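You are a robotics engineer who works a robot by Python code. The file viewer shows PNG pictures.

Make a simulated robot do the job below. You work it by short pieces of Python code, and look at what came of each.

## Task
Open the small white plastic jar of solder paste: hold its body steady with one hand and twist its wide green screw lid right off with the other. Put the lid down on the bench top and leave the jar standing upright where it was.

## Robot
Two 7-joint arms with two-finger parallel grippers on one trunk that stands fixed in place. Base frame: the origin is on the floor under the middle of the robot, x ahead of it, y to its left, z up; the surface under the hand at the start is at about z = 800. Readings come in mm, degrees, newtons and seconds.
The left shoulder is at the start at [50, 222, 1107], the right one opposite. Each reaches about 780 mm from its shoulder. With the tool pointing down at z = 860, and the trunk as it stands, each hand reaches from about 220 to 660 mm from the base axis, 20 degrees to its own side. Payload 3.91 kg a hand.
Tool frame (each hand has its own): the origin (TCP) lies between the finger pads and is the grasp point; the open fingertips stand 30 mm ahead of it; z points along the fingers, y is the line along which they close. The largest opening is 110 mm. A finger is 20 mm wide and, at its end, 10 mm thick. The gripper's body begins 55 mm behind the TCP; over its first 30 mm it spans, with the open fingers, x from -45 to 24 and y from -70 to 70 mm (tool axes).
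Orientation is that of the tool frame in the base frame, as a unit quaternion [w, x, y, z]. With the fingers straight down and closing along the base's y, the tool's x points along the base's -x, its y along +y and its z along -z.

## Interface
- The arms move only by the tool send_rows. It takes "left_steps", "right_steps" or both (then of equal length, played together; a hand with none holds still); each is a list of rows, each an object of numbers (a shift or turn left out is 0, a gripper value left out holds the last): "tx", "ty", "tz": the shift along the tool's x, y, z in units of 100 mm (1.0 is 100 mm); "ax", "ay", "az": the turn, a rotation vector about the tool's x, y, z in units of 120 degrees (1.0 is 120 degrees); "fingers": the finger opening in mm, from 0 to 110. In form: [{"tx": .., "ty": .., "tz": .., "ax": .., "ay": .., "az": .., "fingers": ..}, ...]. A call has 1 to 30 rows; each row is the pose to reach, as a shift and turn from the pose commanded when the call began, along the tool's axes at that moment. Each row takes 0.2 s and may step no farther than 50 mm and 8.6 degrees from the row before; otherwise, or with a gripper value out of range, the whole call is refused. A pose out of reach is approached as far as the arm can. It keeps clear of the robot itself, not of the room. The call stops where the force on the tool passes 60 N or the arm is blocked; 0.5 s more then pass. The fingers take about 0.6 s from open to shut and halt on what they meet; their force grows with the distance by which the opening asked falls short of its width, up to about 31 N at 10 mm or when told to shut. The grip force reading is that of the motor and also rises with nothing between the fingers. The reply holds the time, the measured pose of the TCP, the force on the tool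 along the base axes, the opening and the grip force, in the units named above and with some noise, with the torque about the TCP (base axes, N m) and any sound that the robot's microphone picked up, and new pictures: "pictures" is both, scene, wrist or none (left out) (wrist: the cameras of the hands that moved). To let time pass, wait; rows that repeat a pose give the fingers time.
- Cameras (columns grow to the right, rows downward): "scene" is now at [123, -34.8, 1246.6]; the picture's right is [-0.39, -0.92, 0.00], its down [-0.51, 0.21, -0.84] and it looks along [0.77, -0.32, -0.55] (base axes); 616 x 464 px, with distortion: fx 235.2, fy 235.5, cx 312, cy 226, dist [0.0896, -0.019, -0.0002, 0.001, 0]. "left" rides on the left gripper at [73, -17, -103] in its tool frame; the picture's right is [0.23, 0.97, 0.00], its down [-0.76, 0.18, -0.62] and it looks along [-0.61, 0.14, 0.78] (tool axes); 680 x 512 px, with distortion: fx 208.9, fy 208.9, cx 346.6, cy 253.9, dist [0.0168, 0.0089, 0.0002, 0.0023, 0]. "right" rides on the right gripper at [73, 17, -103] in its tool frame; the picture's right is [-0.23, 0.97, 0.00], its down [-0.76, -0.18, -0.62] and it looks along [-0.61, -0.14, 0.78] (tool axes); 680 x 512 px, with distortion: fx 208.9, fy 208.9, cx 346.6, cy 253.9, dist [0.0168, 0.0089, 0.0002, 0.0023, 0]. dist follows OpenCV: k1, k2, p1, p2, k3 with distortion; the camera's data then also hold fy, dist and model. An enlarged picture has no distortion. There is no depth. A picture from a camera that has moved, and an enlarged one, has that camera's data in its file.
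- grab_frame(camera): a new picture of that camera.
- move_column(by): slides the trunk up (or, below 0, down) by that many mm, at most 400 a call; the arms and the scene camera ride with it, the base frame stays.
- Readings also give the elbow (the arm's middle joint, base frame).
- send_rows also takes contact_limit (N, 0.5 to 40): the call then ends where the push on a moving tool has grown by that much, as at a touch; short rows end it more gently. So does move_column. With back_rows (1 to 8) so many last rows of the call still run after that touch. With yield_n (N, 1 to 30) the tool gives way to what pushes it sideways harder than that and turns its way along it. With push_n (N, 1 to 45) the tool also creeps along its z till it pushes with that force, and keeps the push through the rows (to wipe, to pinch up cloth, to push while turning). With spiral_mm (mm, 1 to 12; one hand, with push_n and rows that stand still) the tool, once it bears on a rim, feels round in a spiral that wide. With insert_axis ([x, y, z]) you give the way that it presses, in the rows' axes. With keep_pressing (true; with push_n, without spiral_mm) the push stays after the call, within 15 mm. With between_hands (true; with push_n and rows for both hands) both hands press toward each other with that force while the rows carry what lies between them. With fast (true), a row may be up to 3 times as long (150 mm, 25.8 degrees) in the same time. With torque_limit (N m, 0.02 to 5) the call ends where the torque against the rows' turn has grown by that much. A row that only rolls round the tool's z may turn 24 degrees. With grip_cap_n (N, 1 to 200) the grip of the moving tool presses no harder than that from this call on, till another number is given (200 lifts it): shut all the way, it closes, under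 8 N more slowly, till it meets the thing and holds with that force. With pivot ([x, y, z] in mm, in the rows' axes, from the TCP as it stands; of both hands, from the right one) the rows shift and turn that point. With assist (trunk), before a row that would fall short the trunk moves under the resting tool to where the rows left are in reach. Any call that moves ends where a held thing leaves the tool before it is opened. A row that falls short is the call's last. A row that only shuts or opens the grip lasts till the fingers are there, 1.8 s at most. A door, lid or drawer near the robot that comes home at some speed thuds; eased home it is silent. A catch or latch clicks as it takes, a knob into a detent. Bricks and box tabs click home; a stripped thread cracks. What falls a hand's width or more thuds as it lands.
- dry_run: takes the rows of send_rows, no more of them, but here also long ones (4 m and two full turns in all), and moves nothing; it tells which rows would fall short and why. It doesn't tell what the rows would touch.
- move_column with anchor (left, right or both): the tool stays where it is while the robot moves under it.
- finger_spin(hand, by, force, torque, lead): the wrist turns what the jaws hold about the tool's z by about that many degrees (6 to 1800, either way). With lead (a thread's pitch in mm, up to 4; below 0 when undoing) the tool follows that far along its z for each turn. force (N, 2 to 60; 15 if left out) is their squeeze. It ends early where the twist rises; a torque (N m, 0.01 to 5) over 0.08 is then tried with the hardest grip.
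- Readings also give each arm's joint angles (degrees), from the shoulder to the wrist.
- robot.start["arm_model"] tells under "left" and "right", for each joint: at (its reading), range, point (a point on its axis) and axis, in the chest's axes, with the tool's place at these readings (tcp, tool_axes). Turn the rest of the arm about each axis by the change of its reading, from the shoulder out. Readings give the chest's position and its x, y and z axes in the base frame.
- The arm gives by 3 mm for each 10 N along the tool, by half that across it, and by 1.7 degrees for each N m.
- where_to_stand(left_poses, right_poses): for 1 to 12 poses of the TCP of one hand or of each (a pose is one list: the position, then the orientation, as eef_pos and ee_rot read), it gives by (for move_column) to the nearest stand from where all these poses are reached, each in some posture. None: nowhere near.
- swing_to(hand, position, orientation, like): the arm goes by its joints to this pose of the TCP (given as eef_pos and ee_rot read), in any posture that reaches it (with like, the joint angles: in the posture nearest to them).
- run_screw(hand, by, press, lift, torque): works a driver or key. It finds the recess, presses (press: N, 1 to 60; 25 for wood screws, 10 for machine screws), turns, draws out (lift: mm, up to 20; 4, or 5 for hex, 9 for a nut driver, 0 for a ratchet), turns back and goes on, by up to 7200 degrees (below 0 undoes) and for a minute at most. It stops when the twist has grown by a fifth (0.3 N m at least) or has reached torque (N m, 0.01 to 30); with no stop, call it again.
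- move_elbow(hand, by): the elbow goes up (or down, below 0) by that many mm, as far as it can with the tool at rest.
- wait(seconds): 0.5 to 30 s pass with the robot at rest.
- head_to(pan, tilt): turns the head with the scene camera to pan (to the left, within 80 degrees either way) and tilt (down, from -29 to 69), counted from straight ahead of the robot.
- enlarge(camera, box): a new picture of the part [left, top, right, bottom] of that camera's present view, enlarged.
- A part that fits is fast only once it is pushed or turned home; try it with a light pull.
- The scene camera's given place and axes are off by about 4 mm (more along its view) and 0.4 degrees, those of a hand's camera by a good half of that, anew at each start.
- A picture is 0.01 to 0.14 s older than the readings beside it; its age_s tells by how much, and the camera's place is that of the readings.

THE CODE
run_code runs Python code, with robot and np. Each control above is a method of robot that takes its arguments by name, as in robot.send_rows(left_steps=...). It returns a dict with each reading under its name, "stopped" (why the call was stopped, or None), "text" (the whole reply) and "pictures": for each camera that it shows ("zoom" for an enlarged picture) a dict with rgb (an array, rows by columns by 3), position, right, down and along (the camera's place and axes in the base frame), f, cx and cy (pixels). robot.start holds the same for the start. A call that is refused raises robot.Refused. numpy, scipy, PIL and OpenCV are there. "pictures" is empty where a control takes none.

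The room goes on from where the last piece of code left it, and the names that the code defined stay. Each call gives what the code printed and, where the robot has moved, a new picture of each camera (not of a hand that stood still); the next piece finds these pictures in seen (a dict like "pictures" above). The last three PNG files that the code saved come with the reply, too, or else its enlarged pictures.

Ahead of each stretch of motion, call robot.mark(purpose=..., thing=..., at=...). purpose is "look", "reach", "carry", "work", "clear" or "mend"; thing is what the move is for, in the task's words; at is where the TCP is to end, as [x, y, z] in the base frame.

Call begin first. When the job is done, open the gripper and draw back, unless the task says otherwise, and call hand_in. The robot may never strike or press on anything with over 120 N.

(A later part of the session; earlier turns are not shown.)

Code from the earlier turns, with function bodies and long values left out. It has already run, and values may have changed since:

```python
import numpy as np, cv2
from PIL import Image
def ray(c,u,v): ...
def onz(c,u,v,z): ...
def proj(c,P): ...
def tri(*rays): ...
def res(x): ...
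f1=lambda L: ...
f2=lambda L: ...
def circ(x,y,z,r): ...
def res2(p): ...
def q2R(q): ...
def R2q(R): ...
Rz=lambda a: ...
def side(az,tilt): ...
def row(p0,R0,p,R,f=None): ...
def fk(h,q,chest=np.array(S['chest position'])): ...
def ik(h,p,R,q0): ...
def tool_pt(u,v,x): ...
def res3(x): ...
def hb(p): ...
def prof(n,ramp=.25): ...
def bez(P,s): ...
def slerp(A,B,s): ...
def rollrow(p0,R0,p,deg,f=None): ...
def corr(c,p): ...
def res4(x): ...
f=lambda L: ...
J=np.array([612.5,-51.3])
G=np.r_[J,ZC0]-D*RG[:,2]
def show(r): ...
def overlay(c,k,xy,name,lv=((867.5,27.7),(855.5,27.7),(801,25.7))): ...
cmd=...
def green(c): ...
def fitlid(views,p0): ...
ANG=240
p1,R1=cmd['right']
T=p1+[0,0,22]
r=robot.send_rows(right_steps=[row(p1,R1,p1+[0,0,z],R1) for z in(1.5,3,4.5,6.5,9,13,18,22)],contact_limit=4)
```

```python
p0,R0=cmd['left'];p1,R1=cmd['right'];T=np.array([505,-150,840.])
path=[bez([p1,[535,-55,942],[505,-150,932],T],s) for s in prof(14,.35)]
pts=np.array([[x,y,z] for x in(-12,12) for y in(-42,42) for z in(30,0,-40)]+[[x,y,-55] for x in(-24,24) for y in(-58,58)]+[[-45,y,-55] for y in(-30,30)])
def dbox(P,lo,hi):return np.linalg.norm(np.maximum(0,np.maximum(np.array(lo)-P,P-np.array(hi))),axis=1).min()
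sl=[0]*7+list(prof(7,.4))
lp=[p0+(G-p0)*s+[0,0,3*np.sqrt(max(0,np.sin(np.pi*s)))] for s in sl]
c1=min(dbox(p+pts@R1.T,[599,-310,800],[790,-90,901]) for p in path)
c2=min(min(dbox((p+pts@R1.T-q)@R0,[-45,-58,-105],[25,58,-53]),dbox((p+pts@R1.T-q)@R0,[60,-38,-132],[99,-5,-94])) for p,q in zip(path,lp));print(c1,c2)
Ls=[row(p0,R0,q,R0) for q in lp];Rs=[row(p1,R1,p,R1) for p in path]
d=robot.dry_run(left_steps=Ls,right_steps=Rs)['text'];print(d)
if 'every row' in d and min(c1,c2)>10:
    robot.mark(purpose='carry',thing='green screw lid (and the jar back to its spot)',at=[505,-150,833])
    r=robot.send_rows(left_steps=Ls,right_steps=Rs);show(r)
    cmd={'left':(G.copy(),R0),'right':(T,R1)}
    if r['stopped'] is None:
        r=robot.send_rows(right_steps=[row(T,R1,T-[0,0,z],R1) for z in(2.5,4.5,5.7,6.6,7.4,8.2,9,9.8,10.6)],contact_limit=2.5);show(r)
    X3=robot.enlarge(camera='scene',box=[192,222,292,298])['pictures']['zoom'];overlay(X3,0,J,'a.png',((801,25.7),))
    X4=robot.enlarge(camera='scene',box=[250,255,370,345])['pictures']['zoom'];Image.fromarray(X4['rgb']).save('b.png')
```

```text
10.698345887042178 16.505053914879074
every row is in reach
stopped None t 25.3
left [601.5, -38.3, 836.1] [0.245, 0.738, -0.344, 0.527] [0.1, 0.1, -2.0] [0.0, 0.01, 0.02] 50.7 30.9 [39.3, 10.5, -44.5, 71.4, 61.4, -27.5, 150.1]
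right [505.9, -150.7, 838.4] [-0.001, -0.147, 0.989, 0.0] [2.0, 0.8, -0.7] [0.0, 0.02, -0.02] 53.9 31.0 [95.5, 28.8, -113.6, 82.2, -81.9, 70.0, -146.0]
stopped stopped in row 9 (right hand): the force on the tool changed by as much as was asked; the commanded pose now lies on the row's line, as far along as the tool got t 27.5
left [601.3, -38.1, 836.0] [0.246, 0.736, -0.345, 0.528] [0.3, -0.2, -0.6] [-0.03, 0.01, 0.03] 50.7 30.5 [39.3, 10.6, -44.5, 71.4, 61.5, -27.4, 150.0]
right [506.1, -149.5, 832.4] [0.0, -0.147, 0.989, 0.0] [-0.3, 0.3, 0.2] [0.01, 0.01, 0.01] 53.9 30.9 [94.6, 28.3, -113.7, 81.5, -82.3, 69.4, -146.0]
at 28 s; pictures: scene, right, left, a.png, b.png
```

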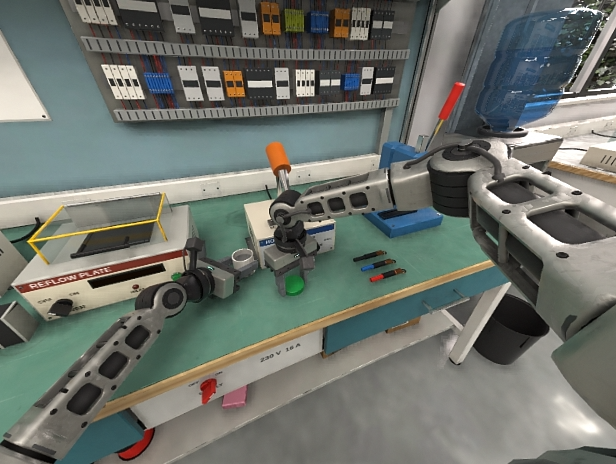

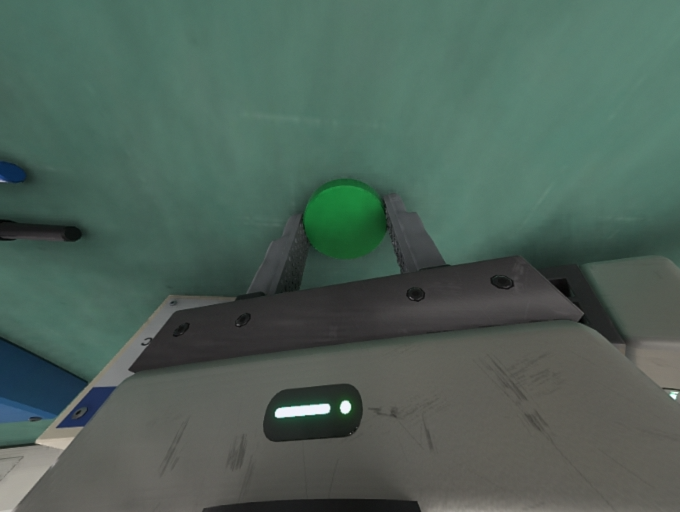

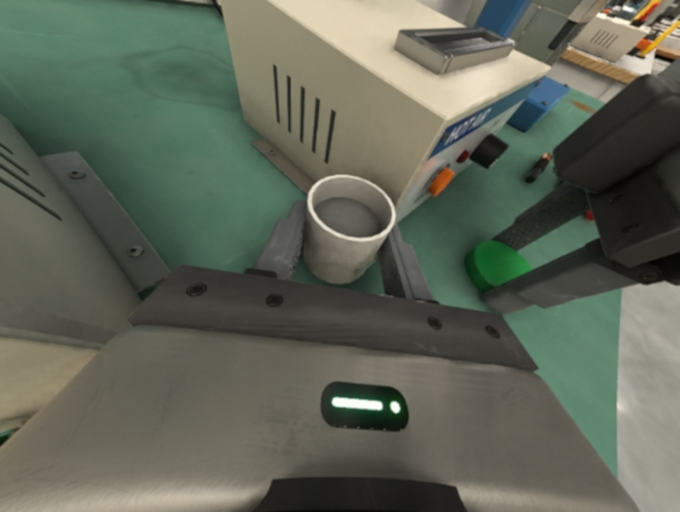

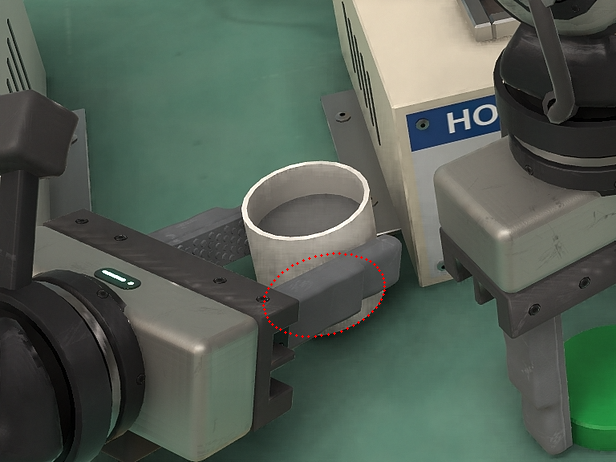

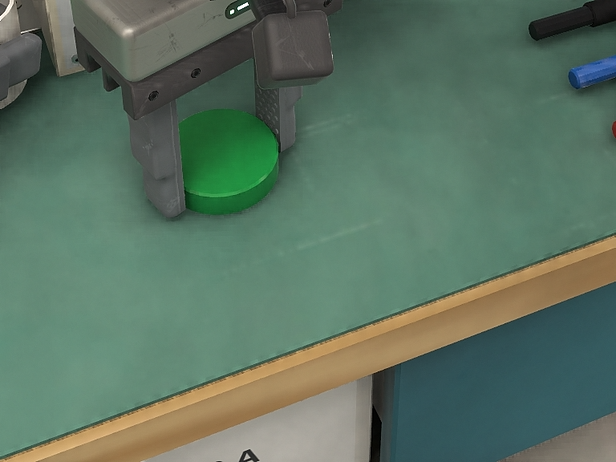

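```python
p0,R0=cmd['left'];R1=cmd['right'][1];p1=np.array(r['right_eef_pos'])
EL=p0-120*R0[:,2]+[-10,0,45];ER=p1+[-30,-25,130]
robot.mark(purpose='clear',thing='jar and green screw lid',at=ER.tolist())
r=robot.send_rows(left_steps=[{'fingers':69}],right_steps=[{'fingers':76}]);show(r)
ss=prof(9,.4)
Ls=[row(p0,R0,bez([p0,p0-80*R0[:,2],EL],s),R0,69+21*max(0,2*s-1)) for s in ss];Rs=[row(p1,R1,bez([p1,p1+[0,0,80],ER],s),R1,76+14*s) for s in ss]
d=robot.dry_run(left_steps=Ls,right_steps=Rs)['text'];print(d)
if r['stopped'] is None and r['left_finger_gap']>64 and r['right_finger_gap']>68 and 'every row' in d:
    r=robot.send_rows(left_steps=Ls,right_steps=Rs);print(r['text'])
X3=robot.enlarge(camera='scene',box=[192,222,292,298])['pictures']['zoom'];overlay(X3,0,J,'a.png',((801,25.7),))
X4=robot.enlarge(camera='scene',box=[100,130,400,355])['pictures']['zoom'];Image.fromarray(X4['rgb']).save('b.png')
```

```text
stopped None t 28.3
left [601.3, -38.0, 836.0] [0.247, 0.736, -0.345, 0.527] [-1.5, -0.6, -0.1] [-0.01, 0.01, 0.02] 68.8 0.1 [39.3, 10.6, -44.5, 71.4, 61.5, -27.4, 150.0]
right [506.1, -149.6, 832.3] [0.0, -0.146, 0.989, 0.0] [1.0, -0.6, 0.1] [-0.03, 0.01, 0.01] 75.9 0.0 [94.6, 28.3, -113.7, 81.5, -82.3, 69.4, -146.0]
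every row is in reach
time_s: 30.4
left_eef_pos: [519.2, 48.9, 918.4]
left_ee_rot: [0.243, 0.738, -0.342, 0.528]
left_wrist_force: [1.1, 0.5, 0.2]
left_moment: [0.01, 0.01, -0.04]
left_finger_gap: 88.7
left_grasp_force: 0.1
left_joint angles: [23.0, 20.0, -23.6, 108.0, 52.3, -51.0, 159.9]
left_elbow: [176.8, 317.3, 855.0]
right_eef_pos: [476.3, -177.1, 961.3]
right_ee_rot: [0.003, -0.147, 0.989, 0.001]
right_wrist_force: [0.7, 0.1, 0.1]
right_moment: [0.02, -0.01, 0.01]
right_finger_gap: 88.2
right_grasp_force: 0.1
right_joint angles: [109.3, 38.0, -108.6, 93.4, -75.3, 82.7, -145.0]
right_elbow: [281.2, -391.0, 1182.1]
left joints allow a turn about the tool's z of: [360.0, -30.0]
right joints allow a turn about the tool's z of: [330.0, -20.0]
trunk travel left (down, up): [-349.0, 134.0]
chest position: [1.1, 0.8, 1107.0]
chest axes: [[1.0, 0.0, 0.0001], [0.0, 1.0, 0.0], [-0.0001, 0.0, 1.0]]
head pan, tilt: [-22.7, 33.2]
at 30 s; pictures: scene, right, left, a.png, b.png
```

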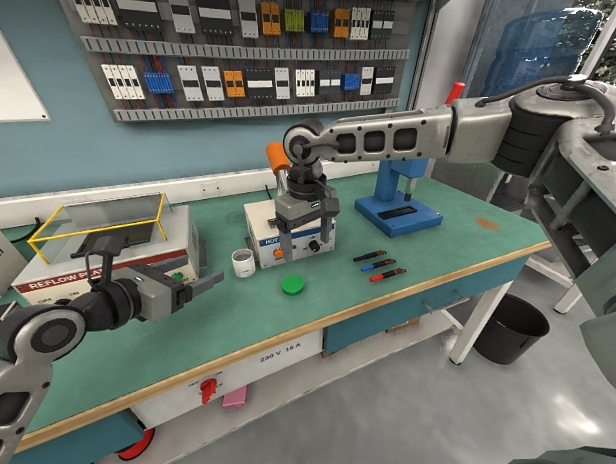

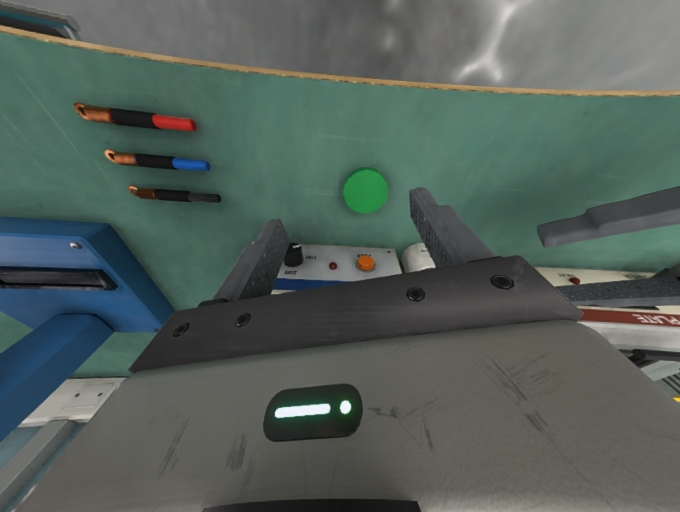

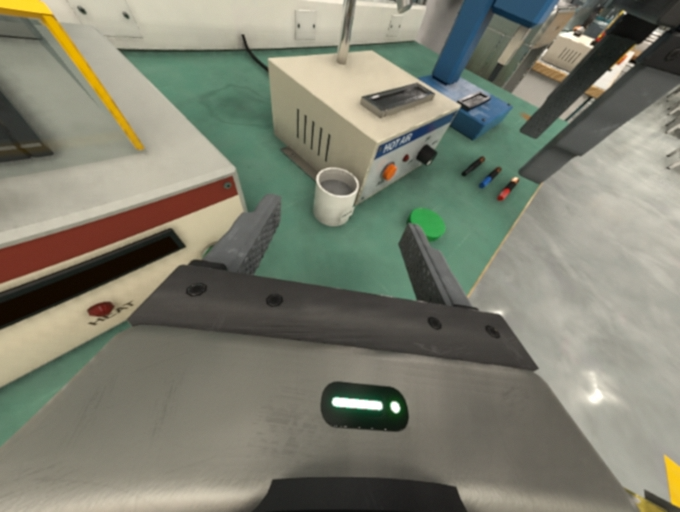

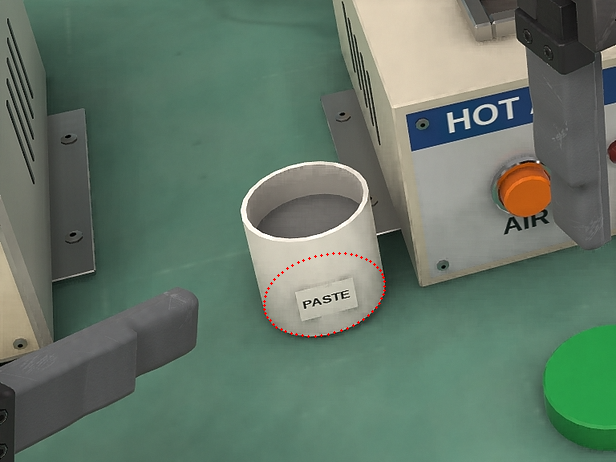

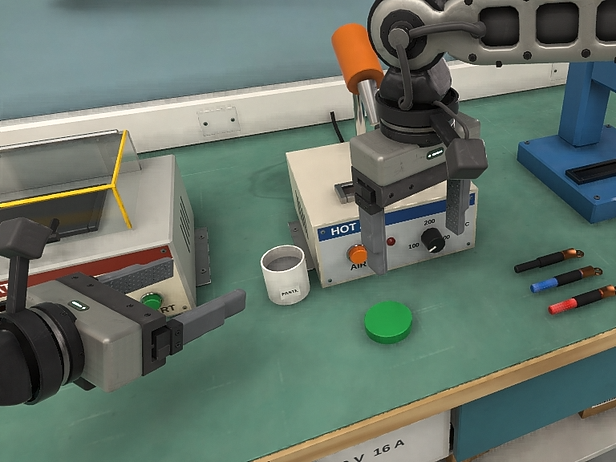

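Request:
hand_in()

```text
Handed in.
```

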